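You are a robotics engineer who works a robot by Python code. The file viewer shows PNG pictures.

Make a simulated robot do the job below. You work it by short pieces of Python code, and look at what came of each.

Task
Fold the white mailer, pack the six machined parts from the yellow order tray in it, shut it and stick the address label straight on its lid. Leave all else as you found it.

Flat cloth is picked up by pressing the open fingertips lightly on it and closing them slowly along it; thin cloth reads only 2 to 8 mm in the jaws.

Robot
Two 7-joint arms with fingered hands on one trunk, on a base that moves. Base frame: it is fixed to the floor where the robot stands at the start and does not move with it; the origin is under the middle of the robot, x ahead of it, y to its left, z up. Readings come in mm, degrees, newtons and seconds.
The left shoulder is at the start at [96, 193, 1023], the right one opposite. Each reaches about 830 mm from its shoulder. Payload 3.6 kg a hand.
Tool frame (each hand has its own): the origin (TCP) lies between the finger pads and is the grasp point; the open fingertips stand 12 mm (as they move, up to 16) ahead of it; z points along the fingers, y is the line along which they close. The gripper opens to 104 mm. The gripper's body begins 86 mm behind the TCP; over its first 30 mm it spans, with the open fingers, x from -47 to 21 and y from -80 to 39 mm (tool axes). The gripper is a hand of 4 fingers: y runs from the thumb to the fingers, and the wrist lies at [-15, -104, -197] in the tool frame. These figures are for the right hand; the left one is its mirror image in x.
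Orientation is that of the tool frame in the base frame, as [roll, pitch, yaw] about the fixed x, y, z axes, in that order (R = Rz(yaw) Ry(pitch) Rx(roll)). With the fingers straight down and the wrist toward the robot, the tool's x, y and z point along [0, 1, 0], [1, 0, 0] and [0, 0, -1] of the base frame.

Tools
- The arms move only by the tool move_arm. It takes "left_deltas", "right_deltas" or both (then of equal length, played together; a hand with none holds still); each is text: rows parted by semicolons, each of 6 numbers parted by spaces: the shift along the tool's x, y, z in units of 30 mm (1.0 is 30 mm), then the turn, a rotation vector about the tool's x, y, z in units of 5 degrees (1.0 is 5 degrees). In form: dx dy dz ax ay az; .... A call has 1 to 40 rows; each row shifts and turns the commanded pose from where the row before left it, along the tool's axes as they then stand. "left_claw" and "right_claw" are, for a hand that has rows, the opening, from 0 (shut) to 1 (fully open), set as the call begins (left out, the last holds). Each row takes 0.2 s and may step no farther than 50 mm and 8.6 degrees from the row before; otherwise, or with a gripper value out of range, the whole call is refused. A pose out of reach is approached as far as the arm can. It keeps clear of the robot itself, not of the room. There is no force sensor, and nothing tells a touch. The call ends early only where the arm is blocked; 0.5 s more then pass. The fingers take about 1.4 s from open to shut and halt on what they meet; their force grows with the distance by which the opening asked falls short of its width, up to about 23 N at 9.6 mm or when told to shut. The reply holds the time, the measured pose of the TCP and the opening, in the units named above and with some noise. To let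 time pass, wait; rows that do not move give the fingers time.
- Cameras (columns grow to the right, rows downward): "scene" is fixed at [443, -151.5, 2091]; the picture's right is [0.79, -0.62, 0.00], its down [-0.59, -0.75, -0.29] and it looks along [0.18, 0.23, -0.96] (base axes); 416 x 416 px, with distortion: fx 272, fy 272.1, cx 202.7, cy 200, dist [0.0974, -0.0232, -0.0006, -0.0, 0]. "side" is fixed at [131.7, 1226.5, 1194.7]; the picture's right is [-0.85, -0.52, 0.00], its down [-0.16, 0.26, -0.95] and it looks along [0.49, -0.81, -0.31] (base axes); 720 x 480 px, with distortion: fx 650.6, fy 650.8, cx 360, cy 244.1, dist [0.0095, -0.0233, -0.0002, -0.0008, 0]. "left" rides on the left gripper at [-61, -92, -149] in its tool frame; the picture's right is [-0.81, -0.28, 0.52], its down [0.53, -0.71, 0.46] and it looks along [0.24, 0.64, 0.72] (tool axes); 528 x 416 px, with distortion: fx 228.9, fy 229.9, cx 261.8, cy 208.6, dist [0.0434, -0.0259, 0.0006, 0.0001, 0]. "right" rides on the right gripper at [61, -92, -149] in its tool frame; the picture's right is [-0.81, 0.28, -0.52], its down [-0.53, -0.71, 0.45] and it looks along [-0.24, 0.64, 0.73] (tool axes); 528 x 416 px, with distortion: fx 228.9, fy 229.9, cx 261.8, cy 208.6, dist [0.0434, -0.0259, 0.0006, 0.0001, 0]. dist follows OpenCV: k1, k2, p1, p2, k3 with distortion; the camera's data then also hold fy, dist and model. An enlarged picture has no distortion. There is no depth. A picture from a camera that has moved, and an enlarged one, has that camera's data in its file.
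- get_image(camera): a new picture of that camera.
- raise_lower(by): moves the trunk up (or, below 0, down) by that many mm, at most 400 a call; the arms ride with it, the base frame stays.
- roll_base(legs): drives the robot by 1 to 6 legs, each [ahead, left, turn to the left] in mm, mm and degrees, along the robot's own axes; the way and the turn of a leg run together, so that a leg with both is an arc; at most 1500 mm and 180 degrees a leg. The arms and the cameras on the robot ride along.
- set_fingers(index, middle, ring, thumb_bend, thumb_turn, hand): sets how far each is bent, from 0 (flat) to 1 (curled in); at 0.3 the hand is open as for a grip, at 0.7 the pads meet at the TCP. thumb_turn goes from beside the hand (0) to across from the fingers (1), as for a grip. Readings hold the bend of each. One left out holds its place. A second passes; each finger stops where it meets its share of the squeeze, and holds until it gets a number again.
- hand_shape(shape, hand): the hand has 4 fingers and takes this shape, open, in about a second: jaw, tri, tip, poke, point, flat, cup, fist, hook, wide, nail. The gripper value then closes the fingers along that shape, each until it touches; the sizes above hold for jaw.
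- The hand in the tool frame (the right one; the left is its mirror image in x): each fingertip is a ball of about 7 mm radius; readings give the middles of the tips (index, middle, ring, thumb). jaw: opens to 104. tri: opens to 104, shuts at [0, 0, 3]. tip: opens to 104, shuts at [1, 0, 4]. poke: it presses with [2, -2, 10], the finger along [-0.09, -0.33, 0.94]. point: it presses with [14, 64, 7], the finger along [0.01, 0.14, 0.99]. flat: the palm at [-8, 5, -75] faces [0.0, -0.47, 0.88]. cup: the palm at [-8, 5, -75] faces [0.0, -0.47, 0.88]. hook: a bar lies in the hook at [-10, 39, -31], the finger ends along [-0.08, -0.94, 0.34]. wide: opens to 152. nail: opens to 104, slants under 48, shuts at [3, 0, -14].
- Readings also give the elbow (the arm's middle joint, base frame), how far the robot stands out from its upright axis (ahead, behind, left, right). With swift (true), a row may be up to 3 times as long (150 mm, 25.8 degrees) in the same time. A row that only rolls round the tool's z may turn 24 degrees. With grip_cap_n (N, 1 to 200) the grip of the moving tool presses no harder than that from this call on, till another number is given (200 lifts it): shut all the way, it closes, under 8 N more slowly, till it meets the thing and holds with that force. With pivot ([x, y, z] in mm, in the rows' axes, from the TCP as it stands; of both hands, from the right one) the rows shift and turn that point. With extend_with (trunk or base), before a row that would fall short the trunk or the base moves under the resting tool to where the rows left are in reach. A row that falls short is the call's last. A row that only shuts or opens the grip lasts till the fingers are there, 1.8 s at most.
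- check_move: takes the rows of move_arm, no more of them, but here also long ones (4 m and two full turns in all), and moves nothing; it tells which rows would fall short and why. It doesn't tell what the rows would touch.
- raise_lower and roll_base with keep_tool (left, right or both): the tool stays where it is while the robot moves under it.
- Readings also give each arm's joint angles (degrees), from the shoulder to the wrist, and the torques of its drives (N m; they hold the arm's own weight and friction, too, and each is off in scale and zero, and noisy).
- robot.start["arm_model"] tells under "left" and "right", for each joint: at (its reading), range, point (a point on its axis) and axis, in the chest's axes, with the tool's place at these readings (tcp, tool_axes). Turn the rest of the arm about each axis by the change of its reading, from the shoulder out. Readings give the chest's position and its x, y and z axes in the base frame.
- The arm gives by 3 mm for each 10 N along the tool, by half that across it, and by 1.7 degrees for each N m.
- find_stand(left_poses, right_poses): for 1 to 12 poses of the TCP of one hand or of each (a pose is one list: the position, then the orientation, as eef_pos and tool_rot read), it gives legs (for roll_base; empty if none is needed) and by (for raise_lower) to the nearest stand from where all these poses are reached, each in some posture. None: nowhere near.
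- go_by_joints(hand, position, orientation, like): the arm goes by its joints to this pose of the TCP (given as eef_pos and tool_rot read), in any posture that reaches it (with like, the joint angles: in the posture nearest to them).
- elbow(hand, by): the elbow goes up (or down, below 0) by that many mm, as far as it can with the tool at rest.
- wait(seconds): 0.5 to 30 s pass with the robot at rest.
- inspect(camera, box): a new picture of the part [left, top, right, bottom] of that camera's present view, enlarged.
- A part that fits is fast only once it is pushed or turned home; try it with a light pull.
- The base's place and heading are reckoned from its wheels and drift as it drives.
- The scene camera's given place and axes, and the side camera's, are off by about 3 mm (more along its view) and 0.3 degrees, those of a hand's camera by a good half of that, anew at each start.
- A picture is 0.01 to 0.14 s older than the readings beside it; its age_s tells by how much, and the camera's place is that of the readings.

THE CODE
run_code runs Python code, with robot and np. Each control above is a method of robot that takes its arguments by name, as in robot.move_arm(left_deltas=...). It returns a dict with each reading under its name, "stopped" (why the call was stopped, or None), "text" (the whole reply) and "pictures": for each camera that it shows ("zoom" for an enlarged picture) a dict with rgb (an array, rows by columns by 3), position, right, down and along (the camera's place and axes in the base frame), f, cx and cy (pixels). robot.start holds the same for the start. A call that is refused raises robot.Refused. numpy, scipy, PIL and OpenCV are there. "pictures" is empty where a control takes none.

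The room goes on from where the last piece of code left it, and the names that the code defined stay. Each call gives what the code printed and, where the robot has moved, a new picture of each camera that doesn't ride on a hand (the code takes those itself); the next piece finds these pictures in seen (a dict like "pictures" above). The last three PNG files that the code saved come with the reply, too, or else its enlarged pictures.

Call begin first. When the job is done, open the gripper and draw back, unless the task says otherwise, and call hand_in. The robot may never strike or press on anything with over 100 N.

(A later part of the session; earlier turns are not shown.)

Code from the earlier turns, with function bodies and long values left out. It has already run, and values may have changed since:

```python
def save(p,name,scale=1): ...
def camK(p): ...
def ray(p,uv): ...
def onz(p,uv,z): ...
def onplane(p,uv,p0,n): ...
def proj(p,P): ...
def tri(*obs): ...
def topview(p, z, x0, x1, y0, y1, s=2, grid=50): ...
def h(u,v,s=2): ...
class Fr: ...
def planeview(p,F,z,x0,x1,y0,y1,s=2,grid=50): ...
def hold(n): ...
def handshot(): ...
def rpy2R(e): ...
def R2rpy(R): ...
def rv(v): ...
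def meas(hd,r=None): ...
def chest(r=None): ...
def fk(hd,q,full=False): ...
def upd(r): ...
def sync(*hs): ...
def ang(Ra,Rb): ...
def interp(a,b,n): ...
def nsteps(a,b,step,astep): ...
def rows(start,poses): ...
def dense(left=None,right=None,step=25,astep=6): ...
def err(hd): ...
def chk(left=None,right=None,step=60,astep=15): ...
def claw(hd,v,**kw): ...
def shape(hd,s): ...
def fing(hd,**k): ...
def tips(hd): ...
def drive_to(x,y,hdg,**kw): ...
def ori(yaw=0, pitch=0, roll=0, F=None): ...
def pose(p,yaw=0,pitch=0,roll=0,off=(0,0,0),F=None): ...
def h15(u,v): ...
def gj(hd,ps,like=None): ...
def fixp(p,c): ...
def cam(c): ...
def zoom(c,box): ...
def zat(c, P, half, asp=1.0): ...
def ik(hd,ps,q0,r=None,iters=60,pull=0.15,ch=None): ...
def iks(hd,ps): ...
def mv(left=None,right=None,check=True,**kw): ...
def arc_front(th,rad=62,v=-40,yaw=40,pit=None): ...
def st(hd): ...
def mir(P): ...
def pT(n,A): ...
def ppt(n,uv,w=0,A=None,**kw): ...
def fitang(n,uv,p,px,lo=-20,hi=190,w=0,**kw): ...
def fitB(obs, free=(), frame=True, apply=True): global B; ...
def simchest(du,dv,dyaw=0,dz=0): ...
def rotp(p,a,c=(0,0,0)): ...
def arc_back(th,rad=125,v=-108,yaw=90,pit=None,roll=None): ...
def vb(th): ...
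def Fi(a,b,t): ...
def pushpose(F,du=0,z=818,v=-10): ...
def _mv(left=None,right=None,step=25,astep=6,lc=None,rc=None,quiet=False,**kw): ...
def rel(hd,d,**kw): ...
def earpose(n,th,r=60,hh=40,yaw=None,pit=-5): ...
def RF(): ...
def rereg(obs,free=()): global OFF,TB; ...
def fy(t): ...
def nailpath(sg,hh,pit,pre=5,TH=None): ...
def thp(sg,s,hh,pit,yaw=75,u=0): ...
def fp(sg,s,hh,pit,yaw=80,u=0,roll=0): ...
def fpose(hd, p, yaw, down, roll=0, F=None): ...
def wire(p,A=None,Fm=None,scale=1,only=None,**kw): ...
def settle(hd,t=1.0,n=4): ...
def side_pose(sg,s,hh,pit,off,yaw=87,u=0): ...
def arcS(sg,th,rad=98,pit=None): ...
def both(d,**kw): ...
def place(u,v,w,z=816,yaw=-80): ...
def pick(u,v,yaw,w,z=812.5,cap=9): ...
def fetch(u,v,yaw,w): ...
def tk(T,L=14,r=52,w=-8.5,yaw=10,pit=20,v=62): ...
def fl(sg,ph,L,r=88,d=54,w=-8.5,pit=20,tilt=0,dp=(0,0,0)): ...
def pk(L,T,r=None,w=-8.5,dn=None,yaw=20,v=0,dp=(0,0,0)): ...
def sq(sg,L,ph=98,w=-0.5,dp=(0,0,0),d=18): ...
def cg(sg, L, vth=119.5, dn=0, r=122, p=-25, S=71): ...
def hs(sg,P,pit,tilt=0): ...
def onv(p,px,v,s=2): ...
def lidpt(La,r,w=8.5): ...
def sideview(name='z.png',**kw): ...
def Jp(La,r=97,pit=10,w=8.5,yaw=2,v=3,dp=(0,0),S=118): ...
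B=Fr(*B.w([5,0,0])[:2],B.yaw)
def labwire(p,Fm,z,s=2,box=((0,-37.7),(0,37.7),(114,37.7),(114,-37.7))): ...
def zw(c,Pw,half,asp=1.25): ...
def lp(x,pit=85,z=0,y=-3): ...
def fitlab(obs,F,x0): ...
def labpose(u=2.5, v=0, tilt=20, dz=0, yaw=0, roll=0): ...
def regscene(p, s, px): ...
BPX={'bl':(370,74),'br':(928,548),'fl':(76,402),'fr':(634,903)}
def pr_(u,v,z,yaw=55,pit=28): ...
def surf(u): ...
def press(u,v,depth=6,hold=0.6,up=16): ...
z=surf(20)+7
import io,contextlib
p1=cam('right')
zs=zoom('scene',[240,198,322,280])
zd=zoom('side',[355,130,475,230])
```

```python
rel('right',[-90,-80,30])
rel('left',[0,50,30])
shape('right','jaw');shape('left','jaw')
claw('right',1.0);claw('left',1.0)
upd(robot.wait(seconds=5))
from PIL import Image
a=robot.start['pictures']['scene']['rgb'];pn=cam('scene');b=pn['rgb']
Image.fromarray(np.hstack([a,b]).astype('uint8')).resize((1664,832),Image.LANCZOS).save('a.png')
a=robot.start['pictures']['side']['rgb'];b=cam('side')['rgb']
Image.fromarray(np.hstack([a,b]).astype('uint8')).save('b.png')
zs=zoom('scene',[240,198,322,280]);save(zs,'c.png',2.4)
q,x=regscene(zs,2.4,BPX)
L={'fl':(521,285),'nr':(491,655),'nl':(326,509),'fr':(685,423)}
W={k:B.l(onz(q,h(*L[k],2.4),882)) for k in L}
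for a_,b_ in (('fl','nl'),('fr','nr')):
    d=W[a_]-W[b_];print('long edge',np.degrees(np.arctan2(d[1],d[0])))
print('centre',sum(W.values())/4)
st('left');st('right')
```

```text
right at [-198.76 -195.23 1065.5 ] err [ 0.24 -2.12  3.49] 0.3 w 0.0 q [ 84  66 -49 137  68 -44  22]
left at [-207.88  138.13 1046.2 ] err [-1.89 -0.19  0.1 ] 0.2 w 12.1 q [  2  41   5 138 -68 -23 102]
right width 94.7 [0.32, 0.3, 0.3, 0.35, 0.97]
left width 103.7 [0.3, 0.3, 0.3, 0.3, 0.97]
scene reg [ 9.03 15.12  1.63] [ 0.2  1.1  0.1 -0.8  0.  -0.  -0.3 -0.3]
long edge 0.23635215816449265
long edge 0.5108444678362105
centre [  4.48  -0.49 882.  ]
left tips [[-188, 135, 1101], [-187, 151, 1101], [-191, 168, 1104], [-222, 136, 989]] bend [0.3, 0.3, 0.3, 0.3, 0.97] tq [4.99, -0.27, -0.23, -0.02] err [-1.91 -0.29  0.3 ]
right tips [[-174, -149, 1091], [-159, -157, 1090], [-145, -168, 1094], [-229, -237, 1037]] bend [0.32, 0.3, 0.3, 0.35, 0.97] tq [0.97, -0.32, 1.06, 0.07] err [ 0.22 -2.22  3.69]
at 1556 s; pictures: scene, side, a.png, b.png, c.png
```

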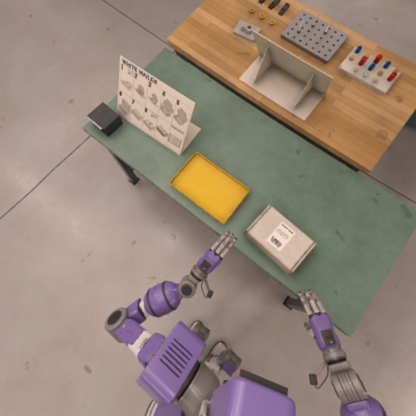

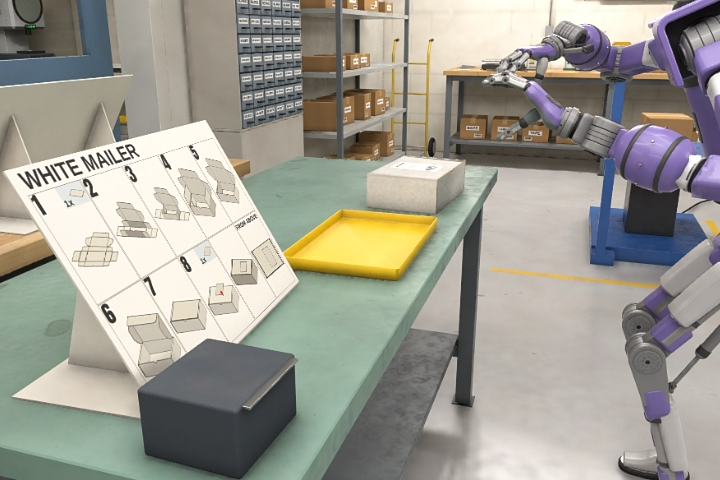

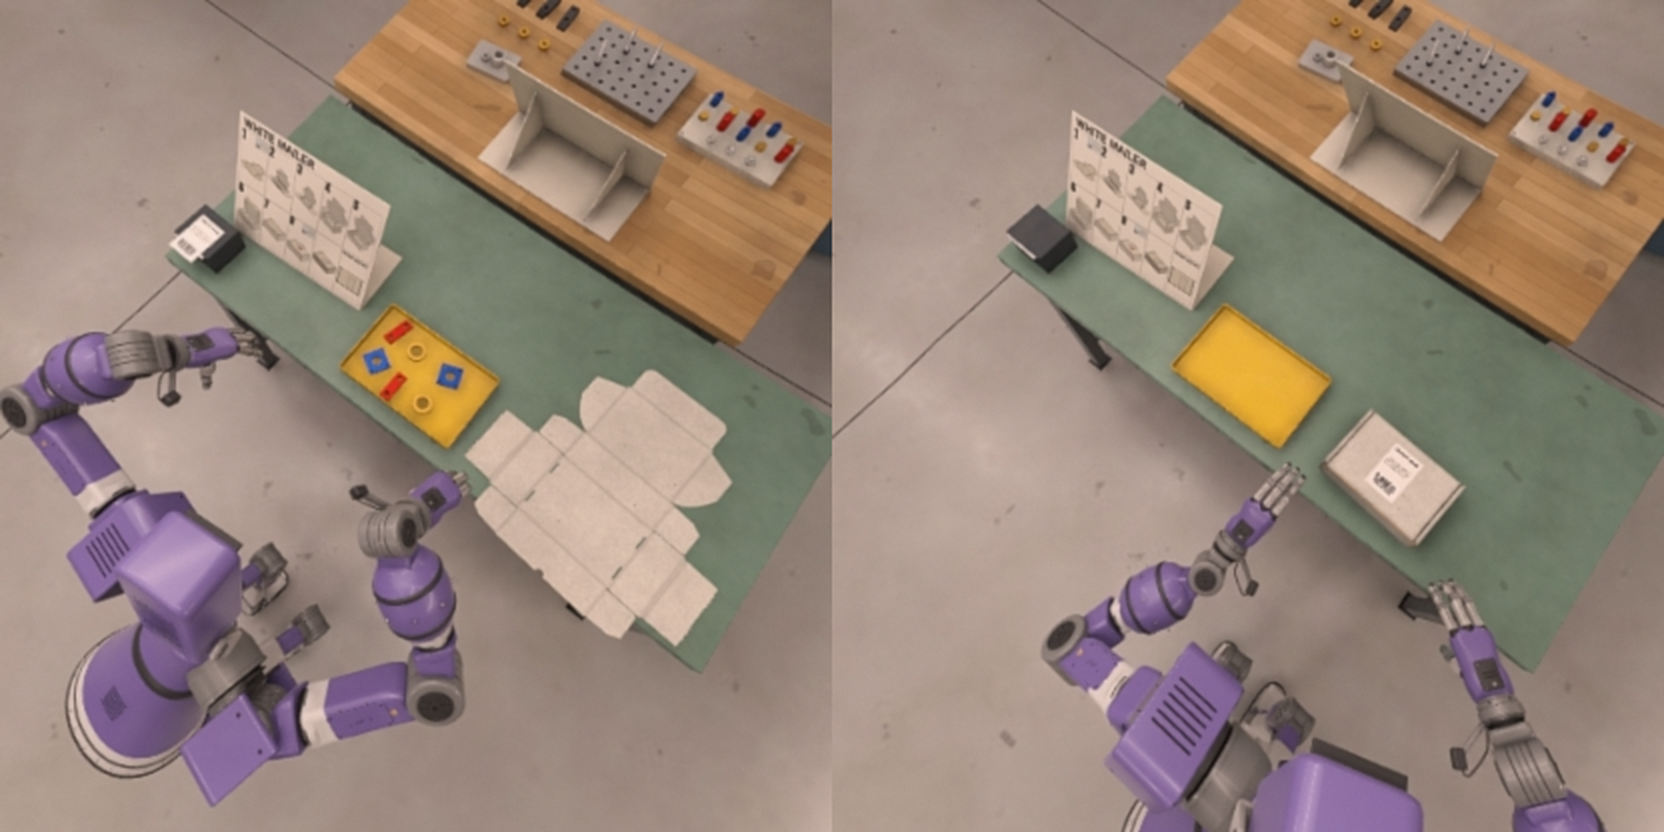

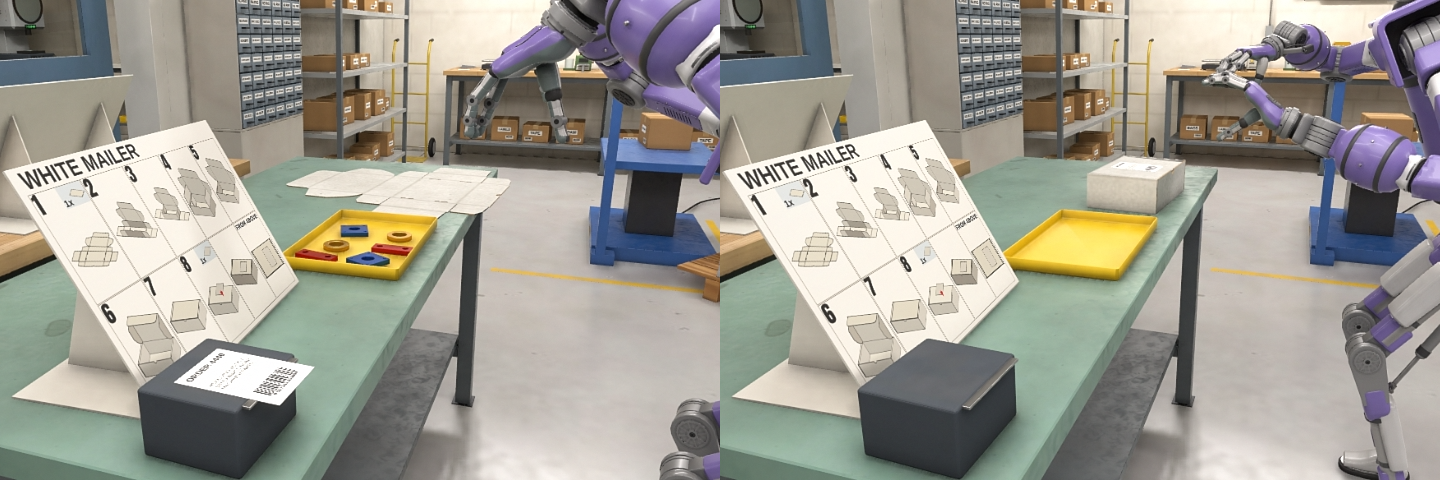

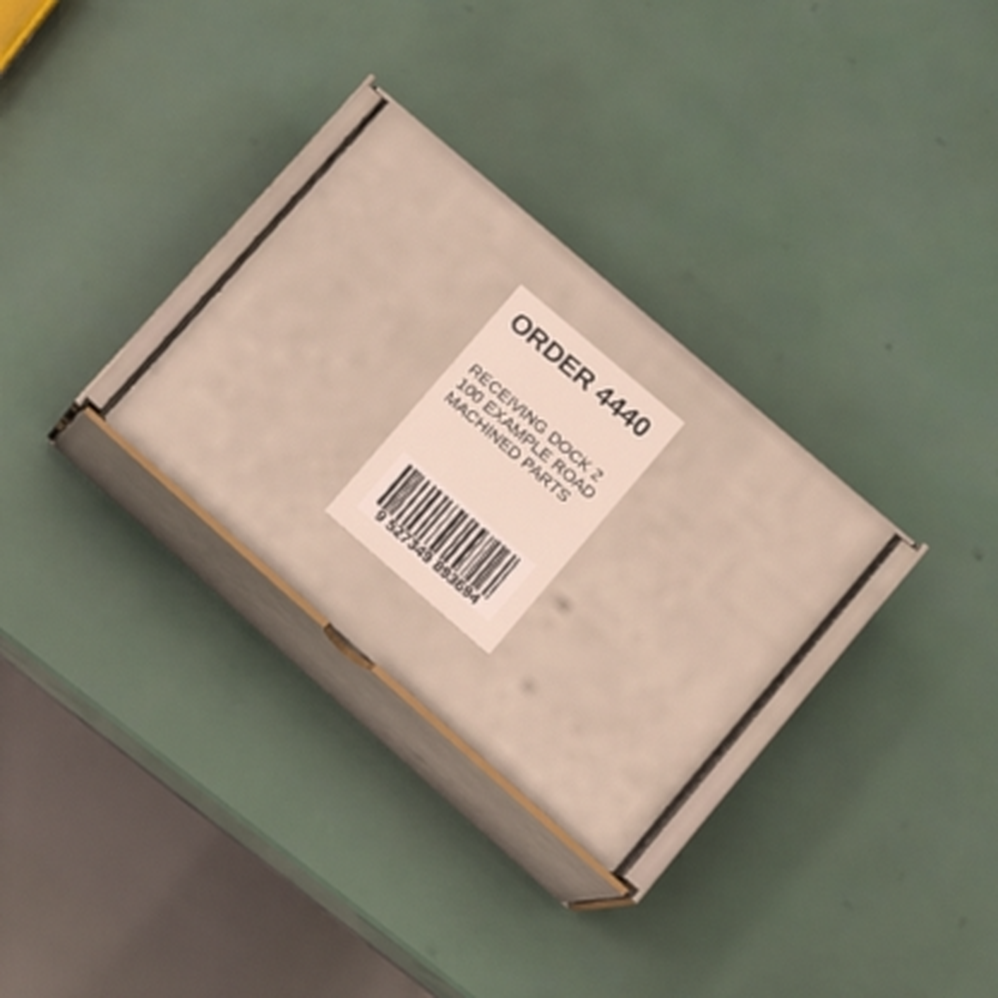

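Request:
hand_in()

```text
Handed in.
```

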